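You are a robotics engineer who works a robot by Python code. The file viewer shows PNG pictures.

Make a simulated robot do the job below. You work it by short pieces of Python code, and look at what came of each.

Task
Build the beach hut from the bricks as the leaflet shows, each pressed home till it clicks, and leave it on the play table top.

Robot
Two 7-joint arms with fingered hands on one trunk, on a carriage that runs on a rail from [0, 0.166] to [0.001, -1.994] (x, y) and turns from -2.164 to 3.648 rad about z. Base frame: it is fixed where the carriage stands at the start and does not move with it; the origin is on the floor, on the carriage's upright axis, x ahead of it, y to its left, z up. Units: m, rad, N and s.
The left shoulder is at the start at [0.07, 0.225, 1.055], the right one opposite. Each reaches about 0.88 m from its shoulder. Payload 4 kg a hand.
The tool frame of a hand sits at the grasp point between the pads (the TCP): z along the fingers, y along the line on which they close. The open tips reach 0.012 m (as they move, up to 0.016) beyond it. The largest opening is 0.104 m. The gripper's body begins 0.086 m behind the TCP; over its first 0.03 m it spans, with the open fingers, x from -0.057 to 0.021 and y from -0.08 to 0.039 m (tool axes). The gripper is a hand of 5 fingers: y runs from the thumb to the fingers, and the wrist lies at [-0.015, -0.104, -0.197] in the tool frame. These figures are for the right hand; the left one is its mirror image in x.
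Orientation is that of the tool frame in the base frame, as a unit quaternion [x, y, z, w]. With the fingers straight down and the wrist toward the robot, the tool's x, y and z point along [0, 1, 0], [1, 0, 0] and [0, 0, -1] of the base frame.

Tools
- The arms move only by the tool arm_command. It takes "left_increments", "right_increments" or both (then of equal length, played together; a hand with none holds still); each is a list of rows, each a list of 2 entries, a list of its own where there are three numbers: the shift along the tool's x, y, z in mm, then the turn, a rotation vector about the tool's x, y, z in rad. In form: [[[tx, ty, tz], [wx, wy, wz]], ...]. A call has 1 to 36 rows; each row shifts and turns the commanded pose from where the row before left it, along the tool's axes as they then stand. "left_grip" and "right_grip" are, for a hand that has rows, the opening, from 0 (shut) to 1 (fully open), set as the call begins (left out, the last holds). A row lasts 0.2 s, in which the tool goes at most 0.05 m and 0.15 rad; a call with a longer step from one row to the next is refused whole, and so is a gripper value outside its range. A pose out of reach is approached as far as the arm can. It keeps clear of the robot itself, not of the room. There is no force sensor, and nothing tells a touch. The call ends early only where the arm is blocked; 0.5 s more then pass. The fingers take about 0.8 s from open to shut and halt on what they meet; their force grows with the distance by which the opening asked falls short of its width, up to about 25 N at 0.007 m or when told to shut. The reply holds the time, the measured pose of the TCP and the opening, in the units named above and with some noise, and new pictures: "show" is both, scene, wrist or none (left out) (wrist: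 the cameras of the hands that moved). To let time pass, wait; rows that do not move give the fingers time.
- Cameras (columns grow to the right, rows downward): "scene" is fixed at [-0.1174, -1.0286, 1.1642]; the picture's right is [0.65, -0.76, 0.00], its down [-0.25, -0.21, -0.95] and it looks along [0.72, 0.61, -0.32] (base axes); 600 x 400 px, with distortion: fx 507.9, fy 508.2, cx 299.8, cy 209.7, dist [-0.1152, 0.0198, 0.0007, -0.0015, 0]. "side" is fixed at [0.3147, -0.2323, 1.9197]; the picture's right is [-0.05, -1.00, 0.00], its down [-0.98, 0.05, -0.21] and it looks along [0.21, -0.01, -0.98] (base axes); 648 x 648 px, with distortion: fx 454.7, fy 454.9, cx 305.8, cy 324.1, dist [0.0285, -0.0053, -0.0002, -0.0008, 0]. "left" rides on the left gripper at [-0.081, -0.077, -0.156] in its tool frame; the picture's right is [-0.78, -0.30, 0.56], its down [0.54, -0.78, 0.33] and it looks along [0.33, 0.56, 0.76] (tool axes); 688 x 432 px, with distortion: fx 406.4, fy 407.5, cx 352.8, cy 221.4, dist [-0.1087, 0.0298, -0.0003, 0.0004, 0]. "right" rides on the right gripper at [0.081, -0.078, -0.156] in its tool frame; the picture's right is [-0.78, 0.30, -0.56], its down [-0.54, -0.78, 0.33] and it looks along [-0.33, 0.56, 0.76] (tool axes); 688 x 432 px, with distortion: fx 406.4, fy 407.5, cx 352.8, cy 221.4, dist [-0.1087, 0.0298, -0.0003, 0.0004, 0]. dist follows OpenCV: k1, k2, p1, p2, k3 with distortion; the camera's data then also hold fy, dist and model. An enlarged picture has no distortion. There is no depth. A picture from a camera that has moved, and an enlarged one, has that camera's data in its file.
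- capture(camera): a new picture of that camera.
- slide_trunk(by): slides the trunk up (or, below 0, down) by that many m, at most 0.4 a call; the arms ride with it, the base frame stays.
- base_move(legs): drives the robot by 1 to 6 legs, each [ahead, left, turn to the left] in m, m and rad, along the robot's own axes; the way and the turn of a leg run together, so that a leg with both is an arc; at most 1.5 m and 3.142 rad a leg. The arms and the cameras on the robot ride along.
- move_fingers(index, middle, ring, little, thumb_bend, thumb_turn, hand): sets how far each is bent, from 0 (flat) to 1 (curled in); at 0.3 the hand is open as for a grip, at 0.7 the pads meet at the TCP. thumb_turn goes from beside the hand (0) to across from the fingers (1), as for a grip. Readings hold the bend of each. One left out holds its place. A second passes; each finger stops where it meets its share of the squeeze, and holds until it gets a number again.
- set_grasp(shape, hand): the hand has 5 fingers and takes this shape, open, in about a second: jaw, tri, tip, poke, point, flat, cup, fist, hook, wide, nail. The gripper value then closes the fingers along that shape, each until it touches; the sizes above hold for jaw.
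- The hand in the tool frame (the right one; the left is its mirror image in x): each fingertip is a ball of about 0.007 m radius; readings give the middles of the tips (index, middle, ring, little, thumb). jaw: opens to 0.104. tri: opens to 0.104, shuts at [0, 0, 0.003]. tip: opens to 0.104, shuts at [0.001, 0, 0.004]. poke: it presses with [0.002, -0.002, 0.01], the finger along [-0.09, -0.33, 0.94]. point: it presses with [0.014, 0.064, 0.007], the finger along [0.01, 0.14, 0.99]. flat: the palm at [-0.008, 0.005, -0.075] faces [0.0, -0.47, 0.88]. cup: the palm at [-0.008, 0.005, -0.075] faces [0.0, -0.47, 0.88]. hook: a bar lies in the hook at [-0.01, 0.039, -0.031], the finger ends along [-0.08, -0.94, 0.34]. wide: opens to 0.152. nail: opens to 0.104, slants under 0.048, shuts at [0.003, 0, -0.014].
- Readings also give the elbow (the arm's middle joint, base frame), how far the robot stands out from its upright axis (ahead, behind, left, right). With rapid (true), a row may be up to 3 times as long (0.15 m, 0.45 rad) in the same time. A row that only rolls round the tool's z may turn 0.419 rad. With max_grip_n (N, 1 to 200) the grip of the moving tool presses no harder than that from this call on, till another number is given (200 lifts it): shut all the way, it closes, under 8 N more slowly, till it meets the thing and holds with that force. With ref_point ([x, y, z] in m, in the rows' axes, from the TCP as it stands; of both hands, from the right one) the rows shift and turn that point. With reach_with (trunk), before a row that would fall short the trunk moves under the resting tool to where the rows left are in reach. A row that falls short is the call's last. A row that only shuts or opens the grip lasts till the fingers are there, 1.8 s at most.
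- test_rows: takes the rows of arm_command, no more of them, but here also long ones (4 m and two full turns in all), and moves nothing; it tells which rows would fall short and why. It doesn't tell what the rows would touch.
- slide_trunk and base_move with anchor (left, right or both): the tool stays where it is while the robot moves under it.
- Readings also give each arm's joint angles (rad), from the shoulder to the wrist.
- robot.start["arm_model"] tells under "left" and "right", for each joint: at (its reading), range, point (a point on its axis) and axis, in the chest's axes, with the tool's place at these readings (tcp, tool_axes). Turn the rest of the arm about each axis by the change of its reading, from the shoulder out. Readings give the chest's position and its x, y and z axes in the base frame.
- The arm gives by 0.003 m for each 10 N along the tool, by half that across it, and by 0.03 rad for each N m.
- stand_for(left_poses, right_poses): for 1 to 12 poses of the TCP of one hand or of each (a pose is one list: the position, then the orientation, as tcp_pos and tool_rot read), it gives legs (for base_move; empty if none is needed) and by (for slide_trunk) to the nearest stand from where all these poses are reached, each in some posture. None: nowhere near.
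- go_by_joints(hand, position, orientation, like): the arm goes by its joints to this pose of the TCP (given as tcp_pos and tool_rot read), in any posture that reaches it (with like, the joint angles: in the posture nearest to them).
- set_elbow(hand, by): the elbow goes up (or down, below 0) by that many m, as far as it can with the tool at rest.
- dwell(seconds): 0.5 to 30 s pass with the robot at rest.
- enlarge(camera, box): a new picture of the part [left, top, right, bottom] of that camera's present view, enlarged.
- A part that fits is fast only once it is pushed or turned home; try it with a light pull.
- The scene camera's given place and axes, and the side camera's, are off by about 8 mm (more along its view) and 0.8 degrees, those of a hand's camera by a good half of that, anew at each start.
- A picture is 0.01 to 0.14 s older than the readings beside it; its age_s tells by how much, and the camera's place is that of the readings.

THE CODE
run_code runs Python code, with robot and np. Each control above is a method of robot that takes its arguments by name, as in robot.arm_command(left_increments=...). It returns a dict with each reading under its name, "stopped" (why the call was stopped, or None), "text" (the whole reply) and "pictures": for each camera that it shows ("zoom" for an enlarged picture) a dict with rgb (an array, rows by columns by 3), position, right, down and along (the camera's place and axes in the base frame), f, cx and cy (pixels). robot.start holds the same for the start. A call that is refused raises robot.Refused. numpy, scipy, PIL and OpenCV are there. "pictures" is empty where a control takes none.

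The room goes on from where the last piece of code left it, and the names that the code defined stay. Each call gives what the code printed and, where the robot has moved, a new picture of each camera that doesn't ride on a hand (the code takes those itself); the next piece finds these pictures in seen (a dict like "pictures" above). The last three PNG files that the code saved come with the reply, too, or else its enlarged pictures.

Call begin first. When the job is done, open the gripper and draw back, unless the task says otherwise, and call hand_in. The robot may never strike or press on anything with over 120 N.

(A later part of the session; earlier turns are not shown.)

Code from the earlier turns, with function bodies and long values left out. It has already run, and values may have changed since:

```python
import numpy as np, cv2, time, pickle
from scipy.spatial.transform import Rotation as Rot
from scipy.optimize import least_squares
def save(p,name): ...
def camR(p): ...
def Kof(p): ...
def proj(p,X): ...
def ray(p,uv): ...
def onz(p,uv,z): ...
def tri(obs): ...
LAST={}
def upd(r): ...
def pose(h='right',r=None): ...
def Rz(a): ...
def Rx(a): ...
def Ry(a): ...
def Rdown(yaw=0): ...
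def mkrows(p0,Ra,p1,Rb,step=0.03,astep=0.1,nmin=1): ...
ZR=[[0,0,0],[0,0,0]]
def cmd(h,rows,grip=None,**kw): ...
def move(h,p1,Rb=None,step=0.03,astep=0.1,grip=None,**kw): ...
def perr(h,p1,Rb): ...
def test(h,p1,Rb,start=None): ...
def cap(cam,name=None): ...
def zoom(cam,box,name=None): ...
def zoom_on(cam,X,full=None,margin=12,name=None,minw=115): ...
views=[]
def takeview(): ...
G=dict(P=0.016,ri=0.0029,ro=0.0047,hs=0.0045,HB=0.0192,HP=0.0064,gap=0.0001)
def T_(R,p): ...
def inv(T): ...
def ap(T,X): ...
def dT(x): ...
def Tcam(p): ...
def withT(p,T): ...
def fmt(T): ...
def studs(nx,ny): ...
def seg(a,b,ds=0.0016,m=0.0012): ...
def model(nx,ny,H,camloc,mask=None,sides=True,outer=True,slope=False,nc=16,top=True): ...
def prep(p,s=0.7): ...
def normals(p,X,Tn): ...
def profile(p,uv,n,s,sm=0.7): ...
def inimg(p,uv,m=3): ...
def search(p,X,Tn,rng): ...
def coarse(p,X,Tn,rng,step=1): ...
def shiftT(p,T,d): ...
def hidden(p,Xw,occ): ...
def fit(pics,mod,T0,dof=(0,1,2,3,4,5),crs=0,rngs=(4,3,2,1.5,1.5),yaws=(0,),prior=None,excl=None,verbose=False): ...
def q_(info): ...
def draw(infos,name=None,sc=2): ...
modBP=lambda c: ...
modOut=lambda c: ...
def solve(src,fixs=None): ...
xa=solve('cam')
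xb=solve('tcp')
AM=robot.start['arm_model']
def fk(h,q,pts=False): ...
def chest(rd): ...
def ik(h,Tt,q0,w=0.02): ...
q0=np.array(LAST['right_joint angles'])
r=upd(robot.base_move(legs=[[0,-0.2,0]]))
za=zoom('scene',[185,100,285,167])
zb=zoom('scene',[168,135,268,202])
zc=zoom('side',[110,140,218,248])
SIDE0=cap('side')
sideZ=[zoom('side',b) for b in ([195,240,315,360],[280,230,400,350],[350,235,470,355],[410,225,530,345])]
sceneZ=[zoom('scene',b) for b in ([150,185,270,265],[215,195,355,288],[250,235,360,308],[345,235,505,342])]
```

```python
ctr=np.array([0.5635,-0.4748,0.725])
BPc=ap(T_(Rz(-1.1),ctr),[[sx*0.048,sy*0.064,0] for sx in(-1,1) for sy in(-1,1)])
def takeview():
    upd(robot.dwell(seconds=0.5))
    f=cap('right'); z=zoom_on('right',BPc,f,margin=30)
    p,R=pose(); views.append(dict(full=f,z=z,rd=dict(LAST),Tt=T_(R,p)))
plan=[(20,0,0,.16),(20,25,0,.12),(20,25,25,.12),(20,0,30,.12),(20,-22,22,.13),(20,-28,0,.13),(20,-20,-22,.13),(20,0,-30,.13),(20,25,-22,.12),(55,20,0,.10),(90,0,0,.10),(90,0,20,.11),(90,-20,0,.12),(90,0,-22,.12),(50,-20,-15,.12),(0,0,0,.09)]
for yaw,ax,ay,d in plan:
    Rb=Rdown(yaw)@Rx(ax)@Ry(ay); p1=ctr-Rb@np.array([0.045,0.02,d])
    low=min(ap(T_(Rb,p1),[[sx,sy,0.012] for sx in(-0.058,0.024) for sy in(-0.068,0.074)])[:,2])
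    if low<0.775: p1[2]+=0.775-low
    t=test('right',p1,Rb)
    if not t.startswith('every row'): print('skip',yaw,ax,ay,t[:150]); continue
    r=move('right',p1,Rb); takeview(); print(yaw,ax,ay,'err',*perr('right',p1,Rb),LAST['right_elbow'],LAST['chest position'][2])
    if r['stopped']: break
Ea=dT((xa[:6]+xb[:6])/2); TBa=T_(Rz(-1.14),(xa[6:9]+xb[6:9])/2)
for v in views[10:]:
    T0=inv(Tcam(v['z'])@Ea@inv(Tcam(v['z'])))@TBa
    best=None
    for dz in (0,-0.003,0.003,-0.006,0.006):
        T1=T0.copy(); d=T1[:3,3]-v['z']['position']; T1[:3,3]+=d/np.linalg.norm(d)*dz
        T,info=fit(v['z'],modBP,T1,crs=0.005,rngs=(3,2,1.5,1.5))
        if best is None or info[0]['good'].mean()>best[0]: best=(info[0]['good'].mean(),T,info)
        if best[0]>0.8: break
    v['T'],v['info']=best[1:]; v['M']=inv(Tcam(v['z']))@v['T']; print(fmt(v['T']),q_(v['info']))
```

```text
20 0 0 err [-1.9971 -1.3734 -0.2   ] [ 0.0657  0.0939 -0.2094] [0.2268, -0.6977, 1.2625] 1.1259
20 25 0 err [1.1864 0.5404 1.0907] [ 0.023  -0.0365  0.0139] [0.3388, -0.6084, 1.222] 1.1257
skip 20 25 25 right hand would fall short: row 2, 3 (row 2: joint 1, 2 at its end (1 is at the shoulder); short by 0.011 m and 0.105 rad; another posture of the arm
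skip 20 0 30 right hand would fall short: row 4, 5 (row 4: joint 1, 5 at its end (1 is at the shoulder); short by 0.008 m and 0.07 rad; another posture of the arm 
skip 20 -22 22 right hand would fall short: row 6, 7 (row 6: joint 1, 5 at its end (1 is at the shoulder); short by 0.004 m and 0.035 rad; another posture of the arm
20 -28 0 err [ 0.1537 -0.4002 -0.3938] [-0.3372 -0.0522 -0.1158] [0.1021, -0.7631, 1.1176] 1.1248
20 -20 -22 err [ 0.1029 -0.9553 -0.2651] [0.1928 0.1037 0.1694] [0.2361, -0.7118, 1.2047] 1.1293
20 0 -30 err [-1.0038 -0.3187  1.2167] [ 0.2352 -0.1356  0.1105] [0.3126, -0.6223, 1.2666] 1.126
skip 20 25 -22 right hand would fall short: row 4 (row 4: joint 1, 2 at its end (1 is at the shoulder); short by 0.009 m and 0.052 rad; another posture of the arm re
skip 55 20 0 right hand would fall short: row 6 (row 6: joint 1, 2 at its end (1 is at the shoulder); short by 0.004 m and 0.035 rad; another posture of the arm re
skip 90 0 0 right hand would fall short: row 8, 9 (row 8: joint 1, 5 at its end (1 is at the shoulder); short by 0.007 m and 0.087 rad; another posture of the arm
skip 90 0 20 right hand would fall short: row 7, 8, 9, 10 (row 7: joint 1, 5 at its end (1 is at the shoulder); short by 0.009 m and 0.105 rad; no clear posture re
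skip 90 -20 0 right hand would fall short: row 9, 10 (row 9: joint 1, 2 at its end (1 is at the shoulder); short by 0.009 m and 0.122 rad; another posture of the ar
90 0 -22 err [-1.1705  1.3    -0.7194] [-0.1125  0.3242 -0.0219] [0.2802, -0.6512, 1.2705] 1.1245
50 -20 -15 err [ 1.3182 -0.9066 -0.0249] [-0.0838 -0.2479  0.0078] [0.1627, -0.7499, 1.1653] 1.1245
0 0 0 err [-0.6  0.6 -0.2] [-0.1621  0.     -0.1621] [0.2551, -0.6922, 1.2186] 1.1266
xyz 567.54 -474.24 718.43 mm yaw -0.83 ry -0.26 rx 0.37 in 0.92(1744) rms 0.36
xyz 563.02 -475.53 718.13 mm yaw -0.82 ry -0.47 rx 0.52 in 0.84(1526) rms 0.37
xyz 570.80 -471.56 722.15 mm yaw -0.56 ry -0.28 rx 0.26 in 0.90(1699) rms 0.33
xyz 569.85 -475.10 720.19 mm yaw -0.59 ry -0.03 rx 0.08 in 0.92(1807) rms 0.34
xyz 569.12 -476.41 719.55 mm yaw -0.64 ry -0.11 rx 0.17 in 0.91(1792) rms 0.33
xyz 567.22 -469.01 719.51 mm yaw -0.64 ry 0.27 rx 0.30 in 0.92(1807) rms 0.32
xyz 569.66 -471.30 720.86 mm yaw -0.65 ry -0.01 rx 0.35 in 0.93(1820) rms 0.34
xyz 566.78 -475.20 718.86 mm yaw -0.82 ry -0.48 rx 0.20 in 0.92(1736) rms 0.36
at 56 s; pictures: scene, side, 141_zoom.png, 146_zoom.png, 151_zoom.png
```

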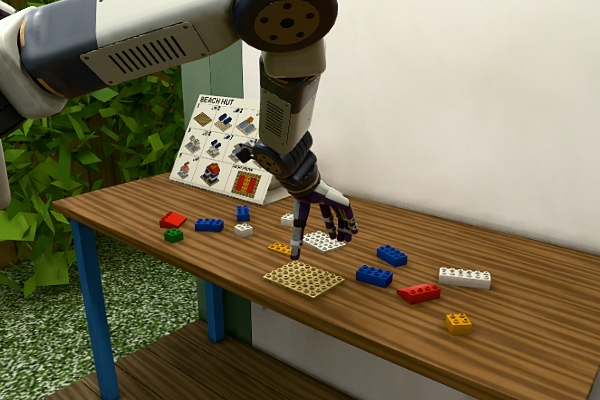

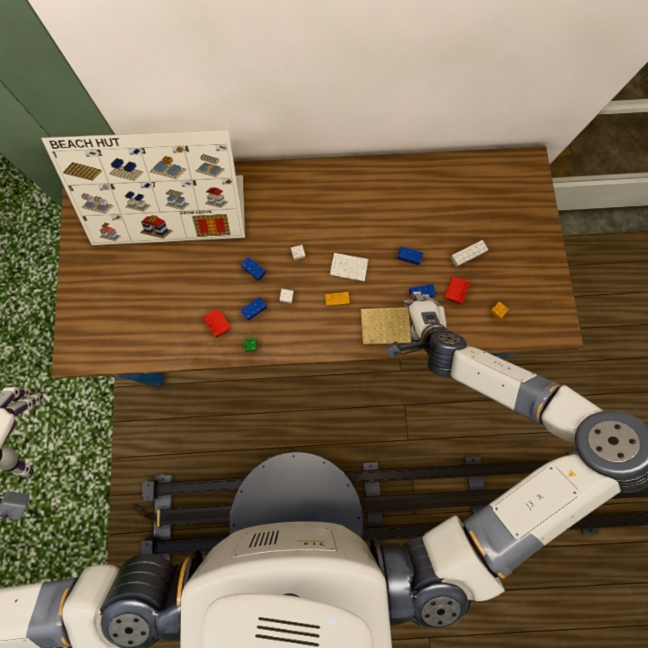

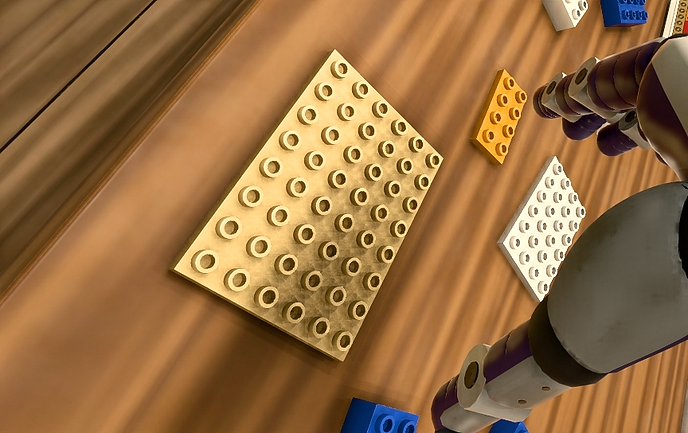

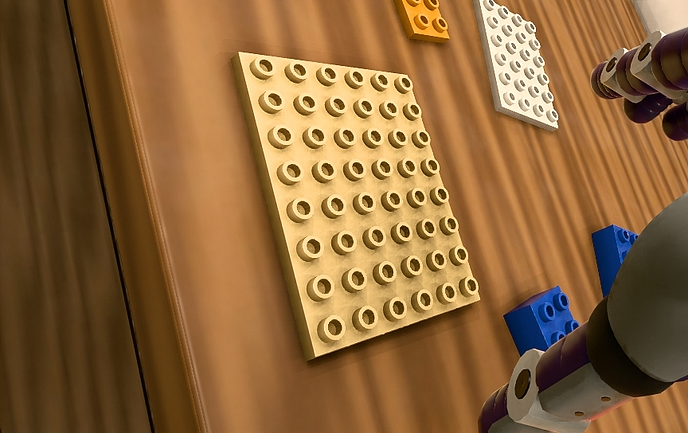

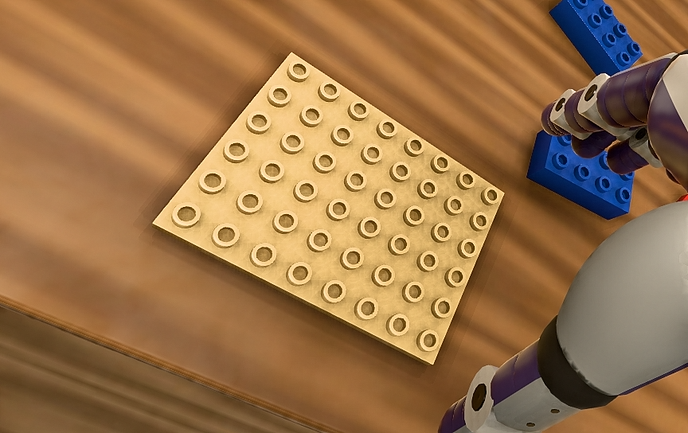

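```python
# geometry refinement: hs, ri, ro, HP, gap
def geomfit(views):
    infos=[v['info'][0] for v in views]
    def res(x):
        out=[]
        for k,i in enumerate(infos):
            X=i['X'].copy(); K=i['K']; g=i['w']>0.3
            st=K<2; S=studs(6,8); c=S[np.argmin(((X[st,None,:2]-S[None,:,:2])**2).sum(2),1)]
            d=X[st,:2]-c[:,:2]; d/=np.linalg.norm(d,axis=1)[:,None]
            X[st,:2]+=d*np.where(K[st]==0,x[0],x[1])[:,None]*1e-3; X[st,2]+=x[2]*1e-3
            X[K==4,2]-=x[3]*1e-3
            e=~st; X[e,0]*=1+x[4]/48; X[e,1]*=1+x[4]/64
            T=i['T']@dT(x[5+6*k:11+6*k]*[1e-3,1e-3,1e-3,1e-2,1e-2,1e-2])
            out.append((i['w']*((proj(i['p'],ap(T,X))-i['q'])*i['n']).sum(1))[g])
        return np.concatenate(out)
    s=least_squares(res,np.zeros(5+6*len(infos)),loss='cauchy',f_scale=0.4,max_nfev=8); return s.x[:5]
for it in range(2):
    x=geomfit([views[k] for k in (1,7,8,12,13,14,15,16)]); print(x)
    G['ri']+=x[0]*1e-3;G['ro']+=x[1]*1e-3;G['hs']+=x[2]*1e-3;G['HP']+=x[3]*1e-3;G['gap']-=x[4]*1e-3
    for v in views:
        v['T'],v['info']=fit(v['z'],modBP,v['T'],rngs=(2,1.5,1.5)); v['M']=inv(Tcam(v['z']))@v['T']
print(G,[q_(v['info']) for v in views[::4]])
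def avgT(Ts,w=None):
    return T_(Rot.from_matrix([t[:3,:3] for t in Ts]).mean(w).as_matrix(),np.average([t[:3,3] for t in Ts],0,w))
TCnom=avgT([inv(v['Tt'])@Tcam(v['z']) for v in views]); print(TCnom)
def solve(src,fixs=None):
    def res(x):
        E=dT(x[:6]); TB=T_(Rz(x[9]),x[6:9]); s=x[10] if fixs is None else fixs; out=[]
        for v in views:
            M=v['M'].copy(); M[:3,3]*=s
            Tj=chest(v['rd'])@fk('right',v['rd']['right_joint angles'])@TCnom
            Tc={'cam':Tcam(v['z']),'tcp':v['Tt']@TCnom,'j':Tj,'both':avgT([Tcam(v['z']),v['Tt']@TCnom])}[src]
            D=inv(TB)@Tc@E@M
            out.append(np.r_[D[:3,3]*1000,np.degrees(Rot.from_matrix(D[:3,:3]).as_rotvec())*5])
        return np.concatenate(out)
    s=least_squares(res,np.r_[np.zeros(6),0.567,-0.474,0.72,-0.8,1.0],x_scale='jac')
    print(src,s.x, 'rms',np.sqrt(np.mean(s.fun.reshape(-1,6)**2,0))); return s.x
for src in('cam','tcp','j','both'):
    solve(src); xs=solve(src,1.0)
r=upd(robot.set_elbow(hand='right',by=-0.15)); print(r['right_joint angles'],r['right_elbow'],r['right_tcp_pos'])
print(test('right',[0.5635,-0.47,0.80],Rdown(90)))
```

```text
[ 0.06   -0.2003 -0.3702 -0.326  -0.1185]
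[ 0.0009  0.0032 -0.0062 -0.3392  0.01  ]
{'P': 0.016, 'ri': np.float64(0.0029108873948981606), 'ro': np.float64(0.004602901757319858), 'hs': np.float64(0.004123609272936313), 'HB': 0.0192, 'HP': np.float64(0.005734735871822784), 'gap': np.float64(0.00020851819598632416)} ['in 0.96(1816) rms 0.20', 'in 0.99(1885) rms 0.24', 'in 0.98(1915) rms 0.19', 'in 0.95(1804) rms 0.25', 'in 0.96(1885) rms 0.24']
[[-0.7763 -0.5344 -0.3345  0.0814]
 [ 0.2954 -0.777   0.5559 -0.0775]
 [-0.5569  0.3327  0.761  -0.156 ]
 [ 0.      0.      0.      1.    ]]
cam [ 0.0017 -0.0027 -0.0086 -0.0105  0.0034  0.0003  0.563  -0.4742  0.7272 -1.1841  1.    ] rms [0.4243 0.6002 0.5003 0.2395 0.2178 0.2518]
cam [ 0.0017 -0.0027 -0.0086 -0.0105  0.0034  0.0003  0.563  -0.4742  0.7272 -1.1841  1.    ] rms [0.4243 0.6002 0.5003 0.2395 0.2178 0.2518]
tcp [ 0.0011 -0.002  -0.0066 -0.0095  0.0029 -0.0006  0.5634 -0.4745  0.726  -1.0972  0.997 ] rms [0.5911 0.6885 0.5483 0.2813 0.3276 0.319 ]
tcp [ 0.0014 -0.0021 -0.0074 -0.0095  0.0029 -0.0006  0.5634 -0.4745  0.7259 -1.0971  1.    ] rms [0.5976 0.688  0.5464 0.2813 0.3276 0.319 ]
j [ 0.0019 -0.0028 -0.0093 -0.0098  0.0024 -0.0008  0.5643 -0.4742  0.7253 -1.1522  1.008 ] rms [0.8032 0.5472 0.6995 0.3281 0.3198 0.2127]
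j [ 0.0011 -0.0025 -0.0071 -0.0098  0.0024 -0.0008  0.5643 -0.4742  0.7253 -1.1524  1.    ] rms [0.7993 0.5473 0.7283 0.3281 0.3198 0.2127]
both [ 0.0014 -0.0024 -0.0076 -0.01    0.0031 -0.0002  0.5632 -0.4743  0.7266 -1.1406  0.9985] rms [0.2944 0.5189 0.3497 0.2065 0.2014 0.2192]
both [ 0.0016 -0.0024 -0.008  -0.01    0.0031 -0.0002  0.5632 -0.4743  0.7266 -1.1406  1.    ] rms [0.2986 0.5189 0.3479 0.2065 0.2014 0.2192]
[-1.138, 2.091, 0.654, 1.955, 0.815, -0.67, 1.337] [0.2376, -0.7136, 1.1827] [0.5432, -0.519, 0.8152]
right hand would fall short: row 11 (row 11: joint 1, 2 at its end (1 is at the shoulder); short by 0.004 m and 0.087 rad; another posture of the arm reaches the last pose; with reach_with the robot looks for a place from which the rows are in reach)
right fingertips at the last pose, as now bent (base frame): [[0.558, -0.412, 0.797], [0.575, -0.411, 0.796], [0.592, -0.411, 0.8], [0.607, -0.413, 0.819], [0.564, -0.529, 0.798]]
at 57 s; pictures: scene, side
```

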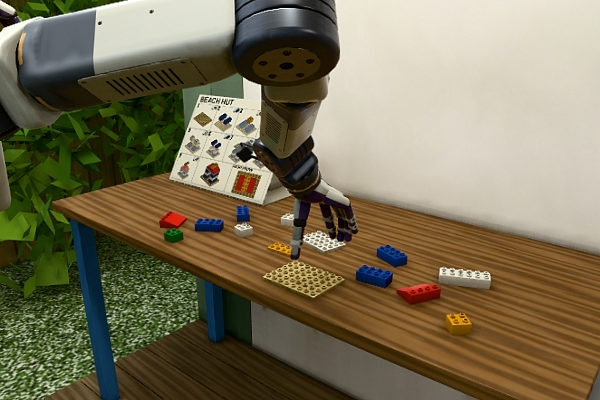

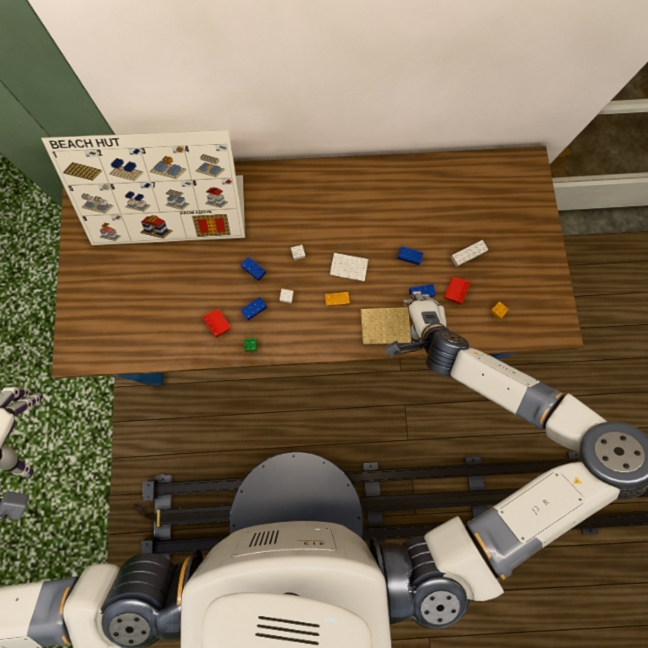

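```python
xs=solve('both',1.0)
ECAM=dT(xs[:6]); TC=TCnom@ECAM   # true camera in the tool frame
TB=T_(Rz(xs[9]),xs[6:9]); print(TC,fmt(TB))
# thickness scan
for k in (7,12,15,16):
    v=views[k]; out=[]
    for H in np.arange(0.003,0.0081,0.0004):
        X,Tn,K=model(6,8,H,ap(inv(v['T']),v['z']['position'])); m=K==4
        uv,n=normals(v['z'],ap(v['T'],X[m]),Tn[m]@v['T'][:3,:3].T); out.append(profile(v['z'],uv,n,np.array([0.])).mean()*1000)
    print(k,np.round(out))
print(np.arange(0.003,0.0081,0.0004))
Tch=chest(LAST)
for yaw in (-45,0,45,90):
    for q0 in ([1.0,0.8,-1.0,1.6,1.5,-1.0,0],[0.3,1.4,-0.5,1.7,1.5,-0.8,0]):
        q,e,m=ik('right',inv(Tch)@T_(Rdown(yaw),[0.5635,-0.47,0.80]),np.array(q0)); print(yaw,q,round(e,4),round(m,2),ap(Tch,fk('right',q,True)[1][3]))
```

```text
both [ 0.0016 -0.0024 -0.008  -0.01    0.0031 -0.0002  0.5632 -0.4743  0.7266 -1.1406  1.    ] rms [0.2986 0.5189 0.3479 0.2065 0.2014 0.2192]
[[-0.7751 -0.5311 -0.3422  0.0842]
 [ 0.2938 -0.7825  0.549  -0.0796]
 [-0.5594  0.325   0.7626 -0.1638]
 [ 0.      0.      0.      1.    ]] xyz 563.21 -474.32 726.58 mm yaw -1.14 ry 0.00 rx 0.00
7 [38. 35. 33. 35. 40. 48. 57. 61. 52. 42. 37. 30. 22.]
12 [22. 23. 24. 25. 22. 20. 22. 26. 26. 31. 28. 27. 29.]
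15 [73. 72. 73. 75. 78. 83. 87. 90. 89. 86. 81. 75. 68.]
16 [192. 188. 185. 184. 184. 179. 174. 174. 173. 167. 162. 160. 159.]
[0.003  0.0034 0.0038 0.0042 0.0046 0.005  0.0054 0.0058 0.0062 0.0066 0.007  0.0074 0.0078]
-45 [ 1.2954  0.8461 -1.6089  1.8513  0.7011 -1.5693  1.8743] 0.0001 0.44 [ 0.3007 -0.6657  1.0599]
-45 [ 1.2954  0.8461 -1.6089  1.8513  0.7011 -1.5693  1.8743] 0.0001 0.44 [ 0.3007 -0.6657  1.0599]
0 [ 0.9251  1.027  -1.1595  1.9097  0.7059 -1.1122  0.9525] 0.0 0.6 [ 0.2274 -0.7058  1.0172]
0 [ 0.9251  1.027  -1.1595  1.9097  0.7059 -1.1122  0.9525] 0.0 0.6 [ 0.2274 -0.7058  1.0172]
45 [ 0.8156  1.0191 -0.9375  1.6924  1.3758 -0.9498 -0.2928] 0.0 0.82 [ 0.2174 -0.7054  1.0032]
45 [ 0.8156  1.0191 -0.9375  1.6924  1.3758 -0.9499 -0.2928] 0.0 0.82 [ 0.2174 -0.7054  1.0031]
90 [ 1.0208  0.8673 -1.0701  1.3217  1.8375 -1.3308 -1.2865] 0.0 0.68 [ 0.2736 -0.6723  1.0123]
90 [ 1.0208  0.8673 -1.0702  1.3217  1.8375 -1.3308 -1.2865] 0.0 0.68 [ 0.2736 -0.6723  1.0123]
at 57 s; pictures: none, as the robot has not moved
```

```python
move('right',[0.54,-0.52,0.93],Rdown(20))
Tt=T_(Rdown(30),[0.55,-0.50,0.93])
q,e,m=ik('right',inv(chest(LAST))@Tt,np.array([0.9,1.0,-1.0,1.7,1.3,-1.0,0])); print(q,e,m)
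r=upd(robot.go_by_joints(hand='right',position=Tt[:3,3].tolist(),orientation=Rot.from_matrix(Tt[:3,:3]).as_quat().tolist(),like=q.tolist()))
print(r['right_joint angles'],r['right_elbow'],r['right_tcp_pos'],r['chest position'])
for p1,y in [([0.5635,-0.47,0.76],90),([0.5635,-0.47,0.76],0),([0.5635,-0.47,0.76],-45),([0.57,-0.04,0.76],30),([0.63,-0.57,0.76],95),([0.56,-0.76,0.76],-45),([0.72,-0.70,0.76],25),([0.72,-0.55,0.76],80)]:
    print(p1,y,test('right',p1,Rdown(y)).split('\n')[0])
```

```text
[ 1.1778  1.2096 -1.0897  1.8836  1.4    -1.0754  0.1223] 1.4253104940528361e-05 0.6296311341780183
[1.14, 1.204, -1.051, 1.88, 1.393, -1.079, 0.115] [0.1991, -0.7352, 1.0793] [0.5503, -0.5003, 0.93] [-0.0004, -0.2004, 1.1291]
[0.5635, -0.47, 0.76] 90 every row is in reach
[0.5635, -0.47, 0.76] 0 every row is in reach
[0.5635, -0.47, 0.76] -45 every row is in reach
[0.57, -0.04, 0.76] 30 every row is in reach
[0.63, -0.57, 0.76] 95 every row is in reach
[0.56, -0.76, 0.76] -45 every row is in reach
[0.72, -0.7, 0.76] 25 right hand would fall short: row 7 (row 7: the arm is stretched; short by 0.015 m and 0.0 rad; the last pose is in reach with the trunk moved by -0.1 m; with reach_with the robot looks for a place from which the rows are in reach)
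[0.72, -0.55, 0.76] 80 right hand would fall short: row 6 (row 6: the arm is stretched; short by 0.037 m and 0.14 rad; no clear posture reaches the last pose from here; with reach_with the robot looks for a place from which the rows are in reach)
at 62 s; pictures: scene, side
```

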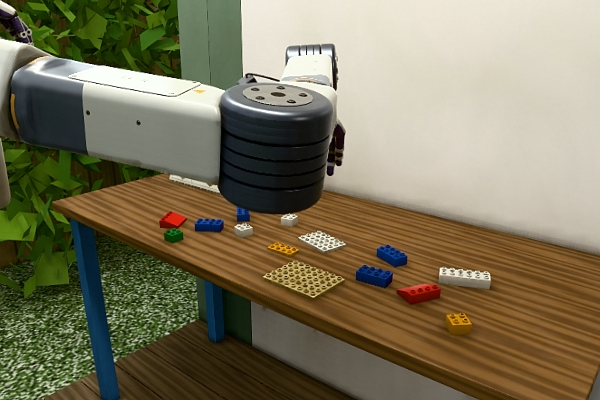

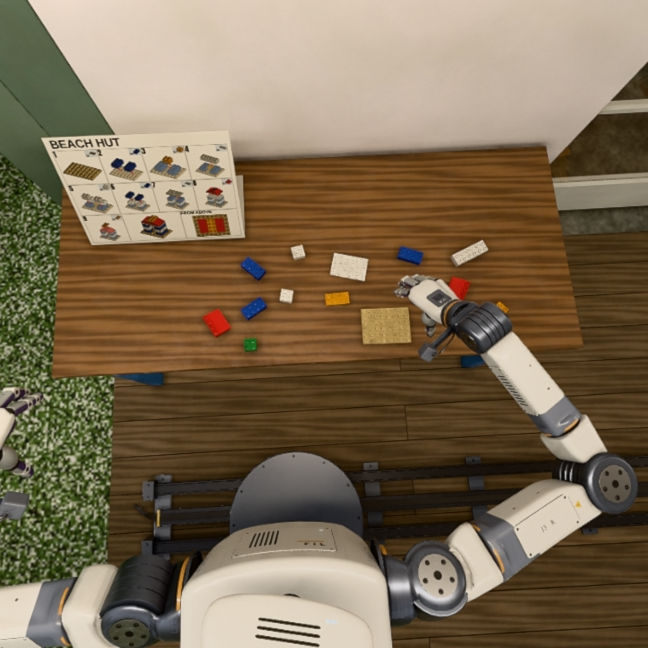

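```python
G['HP']=0.0058
ZT=TB[2,3]-G['HP']
def corr(p,C): return withT(p,C@Tcam(p))
def rotcorr(p,Tmeas,Ttrue):
    # small camera correction (about the camera centre) that takes Tmeas' centre to Ttrue's, plus a turn about z
    o=np.asarray(p['position']); a=Tmeas[:3,3]-o;b=Ttrue[:3,3]-o
    C=Ttrue@inv(Tmeas); return C
z=sideZ[2]
T,info=fit(z,modOut,TB,dof=(0,1,5),crs=0.03,yaws=(-1,0,1),rngs=(6,4,2)); print(fmt(T),q_(info))
T,info=fit(z,modBP,T,prior=[0,0,0.3,3,3,0],rngs=(3,2,1.5,1.5)); print(fmt(T),q_(info)); CS=TB@inv(T)
z=sceneZ[2]
T,info=fit(z,modOut,TB,dof=(0,1,5),crs=0.03,yaws=(-1,0,1),rngs=(6,4,2)); print(fmt(T),q_(info))
best=None
for dz in np.arange(-0.03,0.031,0.01):
    T1=T.copy(); d=T1[:3,3]-z['position']; T1[:3,3]+=d/np.linalg.norm(d)*dz
    T1,i1=fit(z,modBP,T1,rngs=(3,2,1.5,1.5))
    if best is None or i1[0]['good'].mean()>best[0]: best=(i1[0]['good'].mean(),T1,i1)
print(fmt(best[1]),q_(best[2])); CC=TB@inv(best[1]); draw(best[2],'d.png')
parts={ # nx,ny,height key,slope, side px, yaw of the part's x axis
'blueA':(4,2,'HB',0,(422.5,292),97),'blueB':(4,2,'HB',0,(410.5,255),74),'blueC':(4,2,'HB',0,(252.5,267.5),45),'blueD':(4,2,'HB',0,(253,308),120),
'org22':(2,2,'HB',0,(500.5,310),45),'w26':(6,2,'HB',0,(470.5,252.5),115),'wA':(2,2,'HB',0,(286.5,295.5),-7),'wB':(2,2,'HB',0,(297.5,251.5),10),
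'w46':(4,6,'HP',0,(349,266.5),-12),'org24':(4,2,'HP',0,(337.5,298.5),90),'redA':(3,4,'HB',1,(458,290.5),65),'redB':(3,4,'HB',1,(217,322),-60),'green':(2,2,'HB',0,(250,344.5),0)}
def modof(n,**kw):
    nx,ny,hk,sl=parts[n][:4]
    return lambda c: model(nx,ny,G[hk],c,slope=bool(sl),**kw)
def corners(n,T):
    nx,ny,hk=parts[n][:3]
    return ap(T,[[sx*nx*.008,sy*ny*.008,z] for sx in(-1,1) for sy in(-1,1) for z in(0.004,-G[hk])])
W={}; ims=[]
for n,(nx,ny,hk,sl,px,yaw) in parts.items():
    X=onz(corr(SIDE0,CS),px,ZT+G[hk])[0]; T0=T_(Rz(yaw),X)
    zz=max([corr(s,CS) for s in sideZ],key=lambda s:-np.abs(proj(s,X)[0]-324).max())
    T,info=fit(zz,modof(n),T0,dof=(0,1,5),crs=0.005,yaws=range(-12,13,3),rngs=(3,2,1.5)); W[n]=T
    print(n,fmt(T),q_(info)); u,v=((proj(zz,T[:3,3])[0]+.5)*2).astype(int); im=np.pad(draw(info),((150,150),(150,150),(0,0))); ims.append(im[v:v+300,u:u+300])
ims+= [ims[0]*0]*2
save(np.vstack([np.hstack(ims[i:i+5]) for i in(0,5,10)]),'sheet.png')
```

```text
xyz 557.35 -459.36 726.58 mm yaw -0.80 ry 0.00 rx 0.00 in 1.00(276) rms 0.26
xyz 556.89 -458.95 728.88 mm yaw -0.76 ry 0.11 rx 0.37 in 0.93(1825) rms 0.22
xyz 557.76 -465.22 726.58 mm yaw -0.57 ry 0.00 rx 0.00 in 0.78(216) rms 0.36
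xyz 562.62 -461.34 723.49 mm yaw -0.33 ry -0.28 rx 0.28 in 0.95(1853) rms 0.30
blueA xyz 648.69 -580.27 739.98 mm yaw 96.36 ry 0.00 rx 0.00 in 0.95(440) rms 0.31
blueB xyz 754.60 -558.28 739.98 mm yaw 68.64 ry 0.00 rx 0.00 in 0.87(402) rms 0.36
blueC xyz 740.86 -126.27 739.98 mm yaw 47.15 ry 0.00 rx 0.00 in 0.91(423) rms 0.33
blueD xyz 628.29 -123.90 739.98 mm yaw 122.60 ry 0.00 rx 0.00 in 0.92(425) rms 0.36
org22 xyz 589.00 -785.82 739.98 mm yaw 45.62 ry 0.00 rx 0.00 in 0.17(47) rms 0.44
w26 xyz 751.51 -721.62 739.98 mm yaw 113.78 ry 0.00 rx 0.00 in 0.96(625) rms 0.27
wA xyz 657.86 -213.04 739.98 mm yaw -12.57 ry 0.00 rx 0.00 in 0.92(252) rms 0.27
wB xyz 780.77 -250.89 739.98 mm yaw 11.98 ry 0.00 rx 0.00 in 0.93(257) rms 0.27
w46 xyz 733.68 -388.92 726.58 mm yaw -14.18 ry 0.00 rx 0.00 in 0.97(1001) rms 0.23
org24 xyz 645.05 -349.72 726.58 mm yaw 92.02 ry 0.00 rx 0.00 in 0.98(431) rms 0.23
redA xyz 649.71 -675.15 739.98 mm yaw 61.14 ry 0.00 rx 0.00 in 0.53(182) rms 0.40
redB xyz 595.28 -24.64 739.98 mm yaw -58.29 ry 0.00 rx 0.00 in 0.92(317) rms 0.31
green xyz 530.10 -112.00 739.98 mm yaw 0.58 ry 0.00 rx 0.00 in 0.92(254) rms 0.33
at 62 s; pictures: d.png, sheet.png
```

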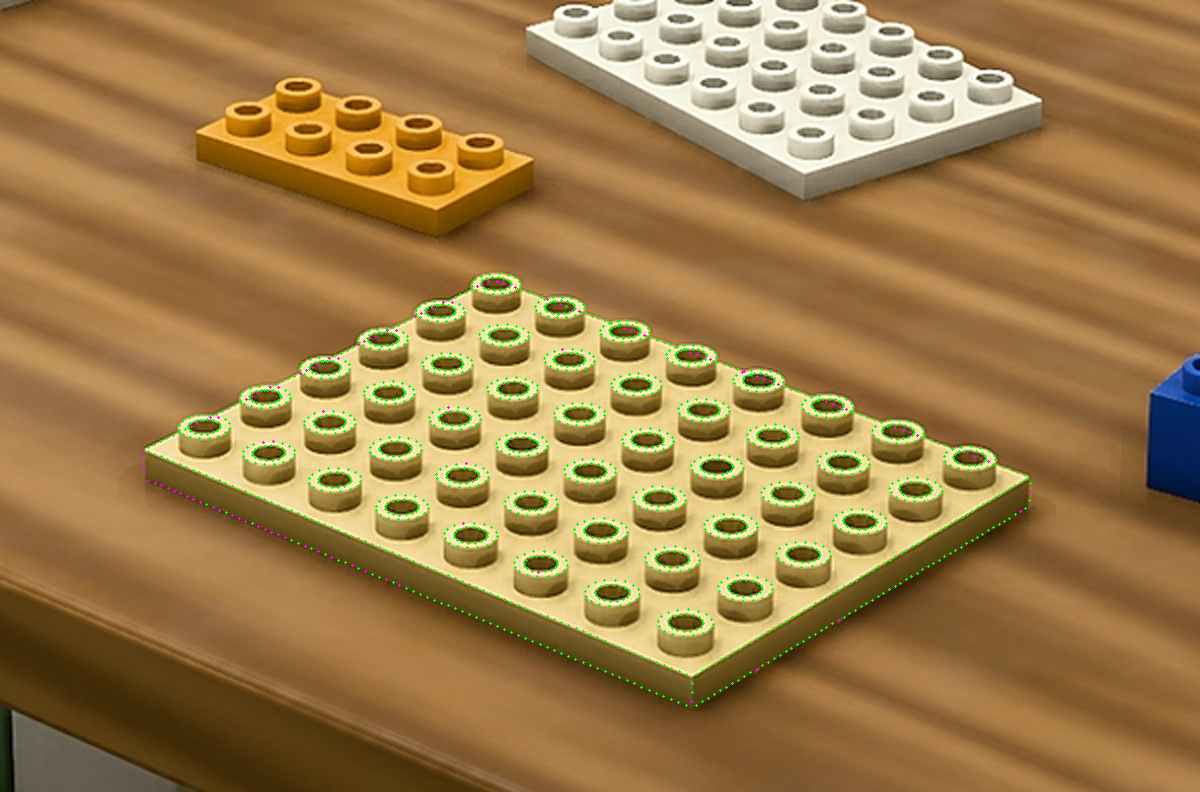

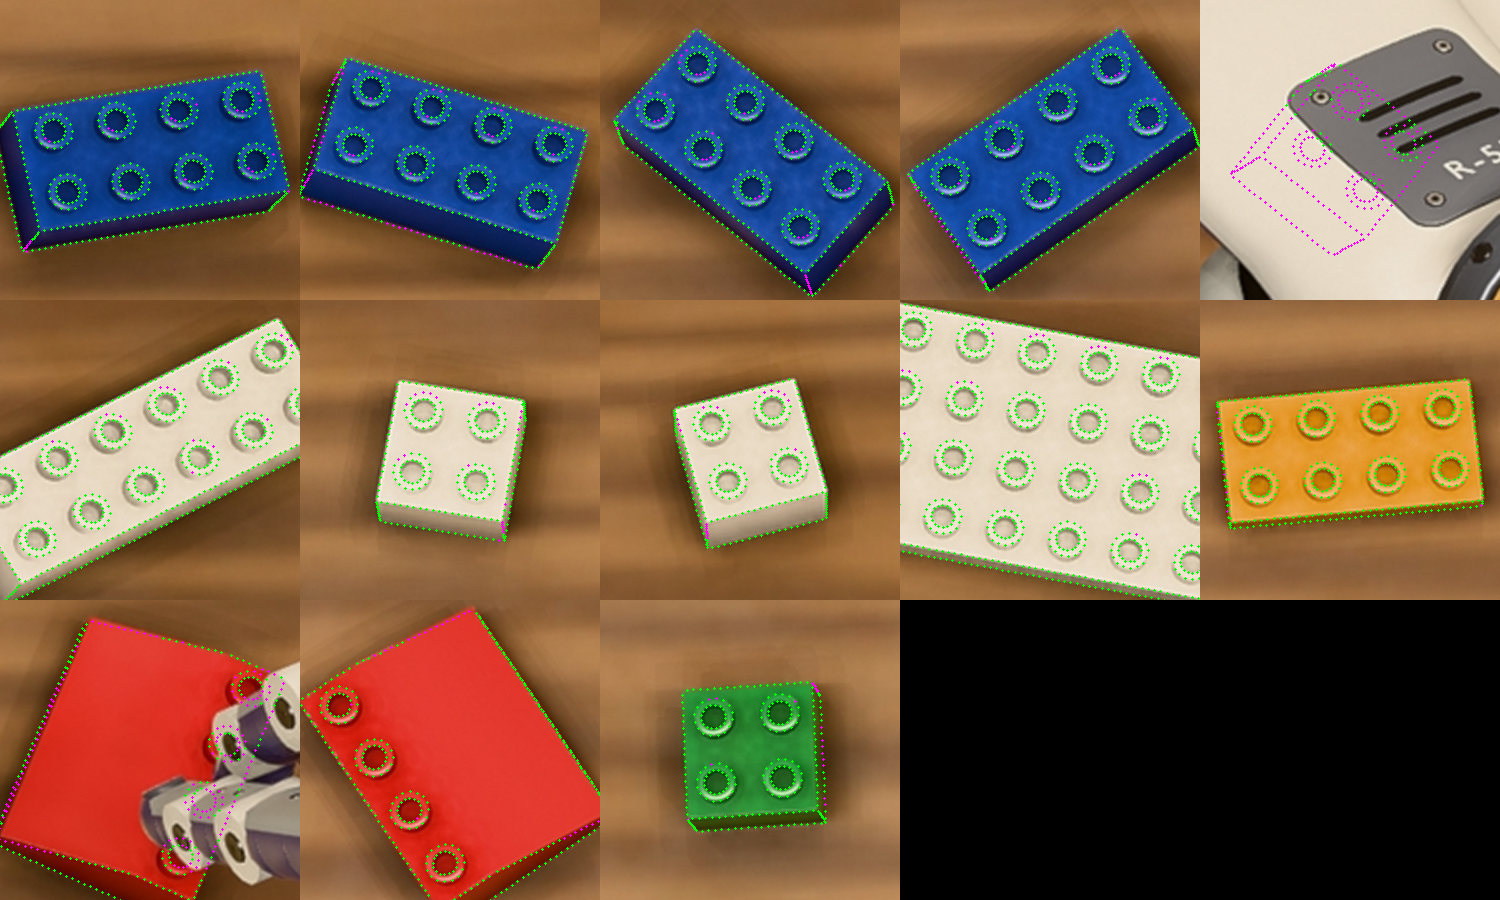

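```python
r=upd(robot.slide_trunk(by=-0.09))
move('right',[0.58,-0.56,0.83],Rdown(10))
ims=[]
for shape,gs in (('tri',(0.78,0.6,0.45,0.3,0.0)),('tip',(0.45,0.3,0)),('nail',(0.75,0.6,0.42,0.3,0.0))):
    r=upd(robot.set_grasp(shape=shape,hand='right'))
    for g in gs:
        r=cmd('right',[ZR],grip=g); print(shape,g,r['right_finger_gap'],r['right_bend'],(np.array(r['right_fingertips'])*1000).round(1).tolist())
        if g in (0.3,0.6,0.0):
            p,R=pose(); z=zoom_on('scene',p+np.array([[0,0,-0.02],[0,0,0.09]]),minw=110); ims.append(z['rgb'][:,130:470])
save(np.vstack([np.hstack(ims[:4]),np.hstack(ims[4:8])]),'sheet.png')
r=upd(robot.set_grasp(shape='tri',hand='right')); print(r['right_joint angles'],r['right_elbow'],r['chest position'])
```

```text
tri 0.78 0.079 [0.39, 0.39, 0.95, 0.96, 0.4, 0.99] [[9.4, 48.0, 4.5], [-8.6, 47.5, 3.7], [-25.8, -7.4, -54.3], [-36.5, -8.3, -61.7], [-0.7, -48.2, 2.4]]
tri 0.6 0.0605 [0.46, 0.46, 0.95, 0.96, 0.47, 1.0] [[9.4, 37.6, 4.2], [-8.6, 37.8, 3.8], [-25.8, -7.4, -54.3], [-36.8, -9.1, -62.5], [-0.4, -38.2, 3.6]]
tri 0.45 0.0457 [0.52, 0.52, 0.95, 0.96, 0.52, 1.0] [[8.6, 30.7, 4.2], [-9.0, 29.8, 4.5], [-24.7, -7.0, -56.2], [-36.3, -8.2, -61.7], [0.0, -31.2, 3.6]]
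tri 0.3 0.0273 [0.61, 0.62, 0.96, 0.97, 0.61, 1.0] [[9.4, 19.7, 2.6], [-8.6, 19.2, 3.3], [-24.8, -6.8, -56.8], [-36.7, -7.3, -63.2], [0.5, -16.3, 2.5]]
tri 0.0 0.0002 [0.71, 0.72, 0.97, 0.98, 0.7, 1.0] [[7.0, 2.7, 3.7], [-9.5, 2.0, 2.4], [-25.2, -7.2, -57.8], [-35.6, -8.3, -65.1], [-0.7, -2.3, 1.8]]
tip 0.45 0.0456 [0.51, 0.93, 0.95, 0.96, 0.52, 1.0] [[0.1, 30.2, 4.1], [-9.0, -3.5, -47.0], [-25.4, -7.2, -55.0], [-36.4, -7.3, -61.8], [0.1, -31.2, 3.3]]
tip 0.3 0.0284 [0.62, 0.93, 0.95, 0.96, 0.59, 1.0] [[1.7, 17.9, 3.5], [-9.2, -4.4, -48.2], [-24.9, -7.3, -56.4], [-36.4, -7.3, -61.8], [0.4, -20.2, 1.9]]
tip 0 0.0 [0.71, 0.95, 0.97, 0.98, 0.7, 1.0] [[4.1, 3.4, 4.9], [-9.2, -4.3, -50.3], [-25.3, -6.4, -58.1], [-36.1, -8.2, -64.1], [-3.3, -2.6, 1.7]]
nail 0.75 0.0777 [0.4, 0.93, 0.95, 0.96, 0.4, 0.99] [[0.6, 44.6, 4.5], [-9.0, -4.6, -46.5], [-24.9, -7.2, -54.3], [-36.1, -9.0, -61.9], [0.1, -46.7, 3.1]]
nail 0.6 0.0633 [0.51, 0.94, 0.96, 0.97, 0.41, 1.0] [[0.5, 35.1, -2.7], [-8.4, -3.8, -48.3], [-25.2, -7.2, -56.6], [-35.9, -7.6, -62.7], [0.2, -36.0, -2.8]]
nail 0.42 0.0436 [0.63, 0.93, 0.95, 0.96, 0.41, 1.0] [[1.1, 28.3, -14.2], [-9.1, -2.8, -46.6], [-25.8, -6.2, -55.0], [-37.4, -7.8, -62.4], [1.6, -28.9, -15.4]]
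nail 0.3 0.0319 [0.7, 0.93, 0.95, 0.96, 0.5, 1.0] [[1.7, 21.3, -14.0], [-9.1, -2.8, -46.6], [-25.8, -6.2, -55.0], [-35.5, -8.1, -61.6], [1.3, -24.0, -14.9]]
nail 0.0 0.0001 [0.76, 0.93, 0.95, 0.96, 0.52, 1.0] [[3.7, 4.2, -12.9], [-9.1, -2.8, -46.6], [-25.8, -6.2, -55.0], [-35.5, -8.1, -61.6], [2.8, -6.7, -13.9]]
[1.141, 1.21, -1.063, 1.794, 1.203, -1.107, 0.403] [0.2018, -0.7406, 0.9851] [-0.0007, -0.199, 1.0344]
at 88 s; pictures: scene, side, sheet.png
```

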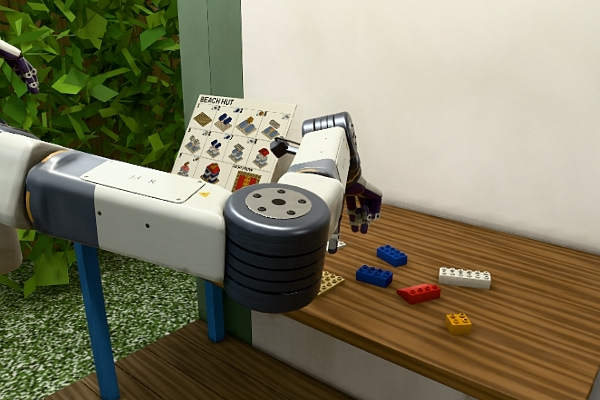

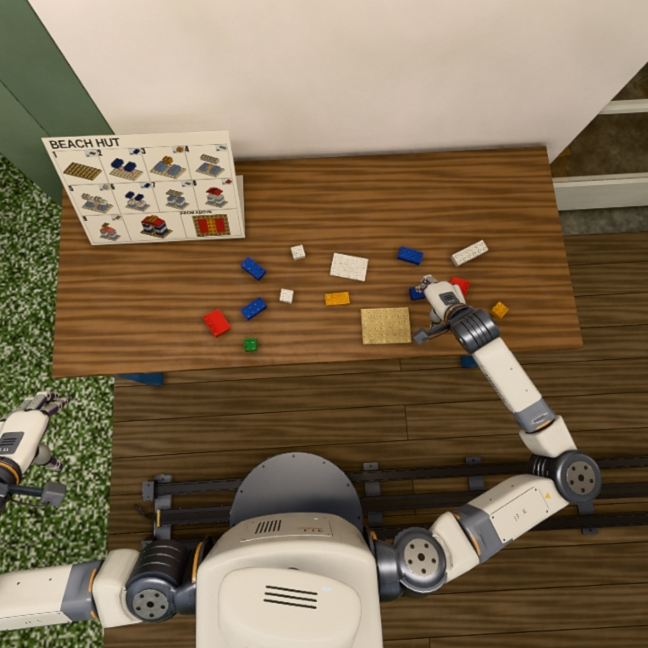

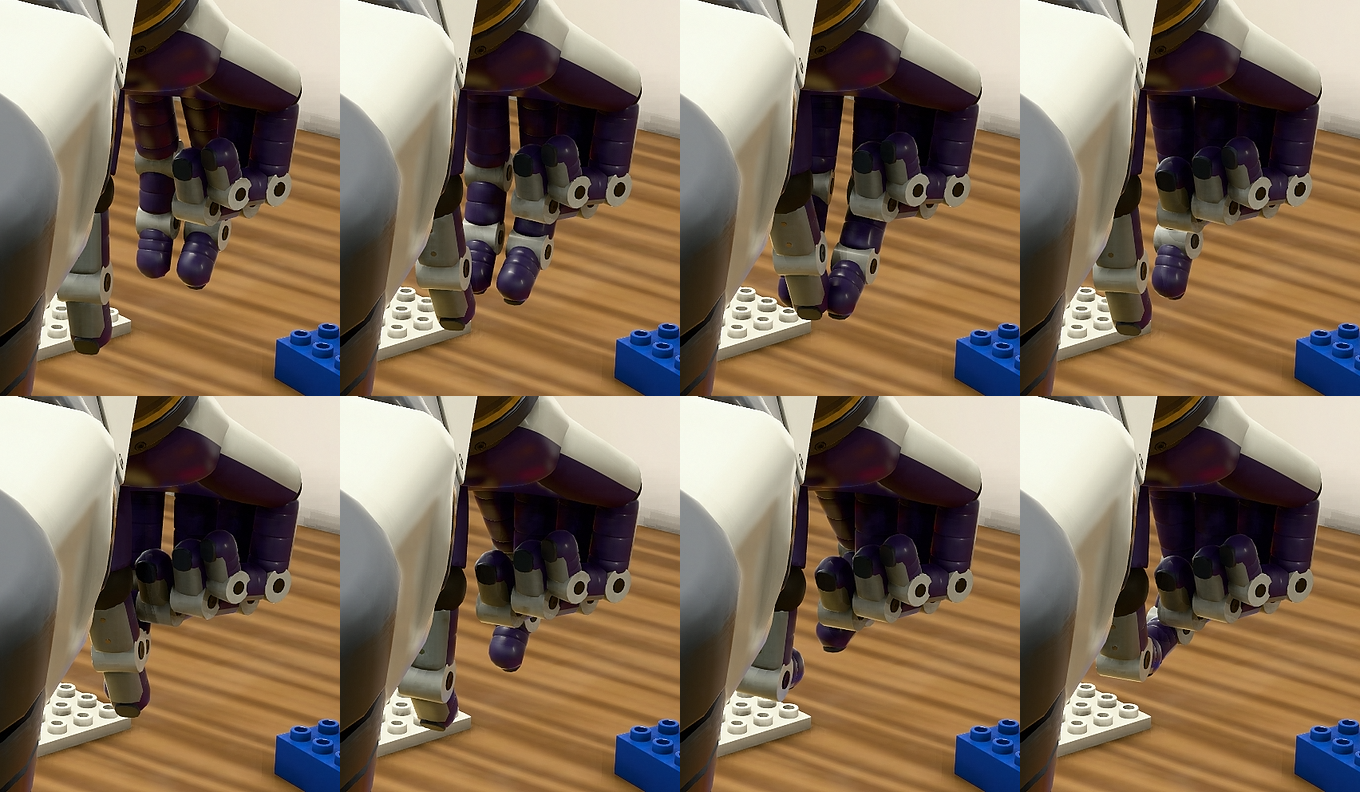

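```python
def Ttool():
    p,R=pose(); return T_(R,p)
class Look:
    """one standstill of the right hand: pictures share one corrected camera pose"""
    def __init__(s):
        f=cap('right'); s.Tc=avgT([Tcam(f)@ECAM,Ttool()@TC]); s.Tt=s.Tc@inv(TC); s.full=withT(f,s.Tc)
    def z(s,X,margin=10,name=None,minw=115):
        return withT(zoom_on('right',X,s.full,margin,name,minw),s.Tc)
def bpc(T): return ap(T,[[sx*0.048,sy*0.064,0] for sx in(-1,1) for sy in(-1,1)])
def plate_in_tool():
    L=Look(); z=L.z(bpc(TB)); T,info=fit(z,modBP,TB,crs=0.004,rngs=(3,2,1.5,1.5)); return inv(L.Tt)@T,T,info
move('right',[0.55,-0.51,0.80],Rdown(0)); upd(robot.dwell(seconds=0.5))
A0,T,info=plate_in_tool(); print(fmt(T),q_(info))
def d6(D): return np.r_[D[:3,3]*1000,np.degrees(Rot.from_matrix(D[:3,:3]).as_rotvec())].round(2)
for step in ([0,0,0],[0,0,0],[1,0,0],[0.3,0,0],[-0.3,0,0],[0,1,0],[0,-0.3,0],[0,0,1],[0,0,-0.3],[0,0,10],[0,0,-10]):
    cmd('right',[[step,[0,0,0]]]); A,T,info=plate_in_tool(); print(step,d6(A0@inv(A)),LAST['t'],LAST['chest position'][2]); A0=A
upd(robot.dwell(seconds=1)); A,T,info=plate_in_tool(); print('dwell',d6(A0@inv(A)))
print(LAST['right_joint angles'])
```

```text
xyz 563.40 -475.39 726.76 mm yaw -1.17 ry 0.04 rx -0.09 in 0.99(1869) rms 0.21
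[0, 0, 0] [-0.09  0.08 -0.1   0.01 -0.02  0.01] 89.7 1.0344
[0, 0, 0] [-0.11  0.02  0.01 -0.01  0.01  0.  ] 90.0 1.0344
[1, 0, 0] [ 0.71 -0.59 -0.11 -0.02  0.   -0.01] 90.5 1.0344
[0.3, 0, 0] [ 1.39 -0.01  0.18  0.03  0.   -0.01] 91.0 1.0344
[-0.3, 0, 0] [ 0.06  0.03 -0.12 -0.   -0.02  0.01] 91.3 1.0344
[0, 1, 0] [-0.16  1.47  0.83  0.    0.    0.02] 91.9 1.0344
[0, -0.3, 0] [-0.5  -0.68  0.24  0.01 -0.01 -0.01] 92.4 1.0344
[0, 0, 1] [-0.05 -0.2   0.7   0.    0.01 -0.  ] 92.9 1.0344
[0, 0, -0.3] [0.01 0.05 0.18 0.01 0.01 0.  ] 93.2 1.0344
[0, 0, 10] [ 0.61  0.2  10.24  0.01  0.01 -0.  ] 93.9 1.0344
[0, 0, -10] [ -0.1   -0.22 -10.34  -0.05  -0.02  -0.02] 94.6 1.0344
dwell [ 0.06 -0.07 -0.1   0.02  0.02  0.01]
[1.073, 1.171, -1.093, 2.0, 0.941, -1.21, 0.836]
at 96 s; pictures: scene, side, 236_zoom.png, 239_zoom.png, 242_zoom.png
```

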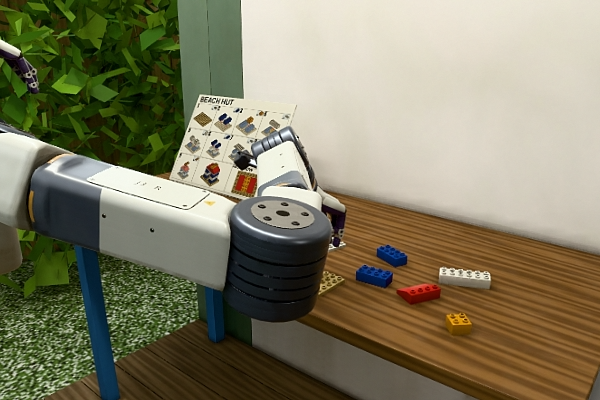

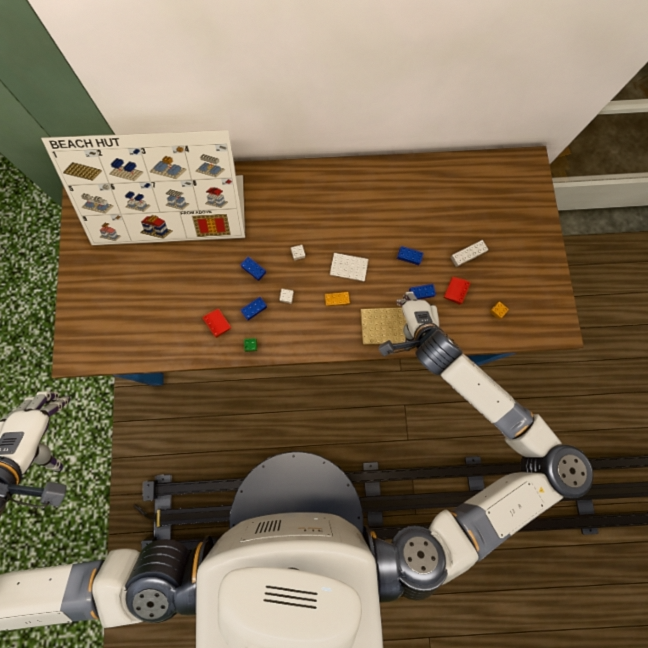

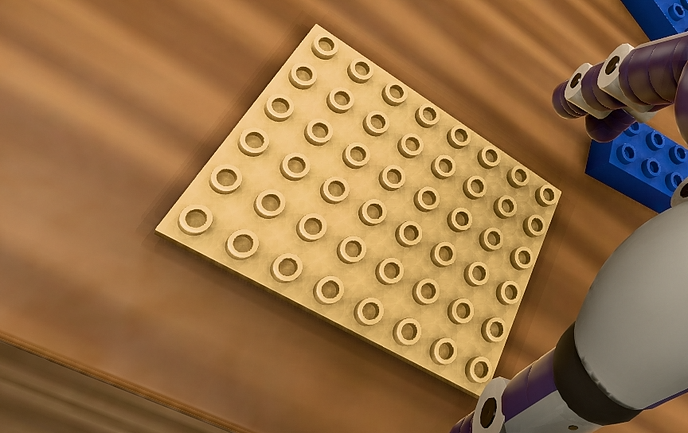

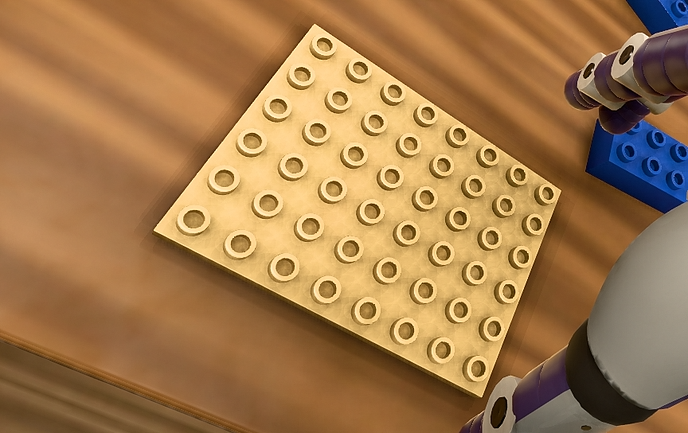

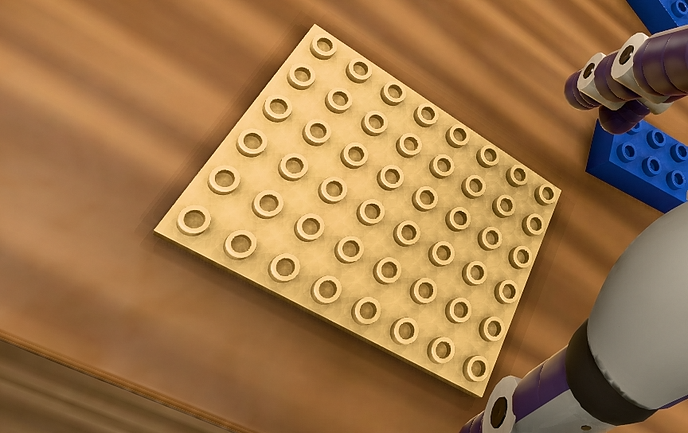

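```python
def yawof(T): return np.degrees(np.arctan2(T[1,0],T[0,0]))
def small(im,name='v.png',s=1.0): save(cv2.resize(np.ascontiguousarray(im).astype(np.uint8),None,fx=s,fy=s,interpolation=cv2.INTER_AREA),name)
def travel(p1,Rb,zsafe=0.86,grip=None):
    p0,Ra=pose(); p1=np.asarray(p1,float); rows=[]; zs=max(zsafe,p1[2])
    a=p0.copy(); a[2]=max(a[2],zs); b=p1.copy(); b[2]=zs
    if a[2]-p0[2]>0.003: rows+=mkrows(p0,Ra,a,Ra,0.025)
    else: a=p0
    rows+=mkrows(a,Ra,b,Rb,0.035,0.12)
    if zs-p1[2]>1e-4: rows+=mkrows(b,Rb,p1,Rb,0.025)
    t=robot.test_rows(right_increments=rows[:36])['text']
    if not t.startswith('every row'): raise RuntimeError(t)
    r=cmd('right',rows,grip)
    if r['stopped']: raise RuntimeError('stopped')
    return r
def locate(n,L=None,crs=0.006,yaws=(-3,0,3)):
    L=L or Look(); z=L.z(corners(n,W[n]),margin=16)
    T,info=fit(z,modof(n),W[n],dof=(0,1,5),crs=crs,yaws=yaws,rngs=(5,3))
    T,info=fit(z,modof(n),T,prior=[0,0,0,2,2,0],rngs=(4,3,2,1.5,1.5))
    print(n,fmt(T),q_(info)); return T,info,L
def hover(n,hy,g,dz=0.055,off=0.025,zsafe=0.86):
    R=Rdown(hy); p=W[n][:3,3]+[0,0,dz]-R[:,0]*off
    travel(p,R,zsafe,grip=g)
hover('blueA',6.4,0.6,zsafe=0.82)
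T,info,L=locate('blueA')
z=info[0]['p']; out=[]
Hs=np.arange(0.0175,0.0206,0.0002)
for H in Hs:
    X,Tn,K=model(4,2,H,ap(inv(T),z['position'])); m=K==4
    uv,nn=normals(z,ap(T,X[m]),Tn[m]@T[:3,:3].T); out.append(profile(z,uv,nn,np.array([0.])).mean()*1000)
print(np.c_[Hs*1000,out].round(1).T)
draw(info,'d.png'); save(L.full,'f.png')
```

```text
blueA xyz 649.83 -580.60 739.22 mm yaw 96.22 ry 0.05 rx -0.13 in 0.98(454) rms 0.32
[[ 17.5  17.7  17.9  18.1  18.3  18.5  18.7  18.9  19.1  19.3  19.5  19.7  19.9  20.1  20.3  20.5]
 [ 59.8  61.6  61.8  61.8  72.   97.9 128.7 153.  164.5 159.6 139.  113.8  90.9  73.6  60.6  51.4]]
at 98 s; pictures: scene, side, d.png, f.png
```

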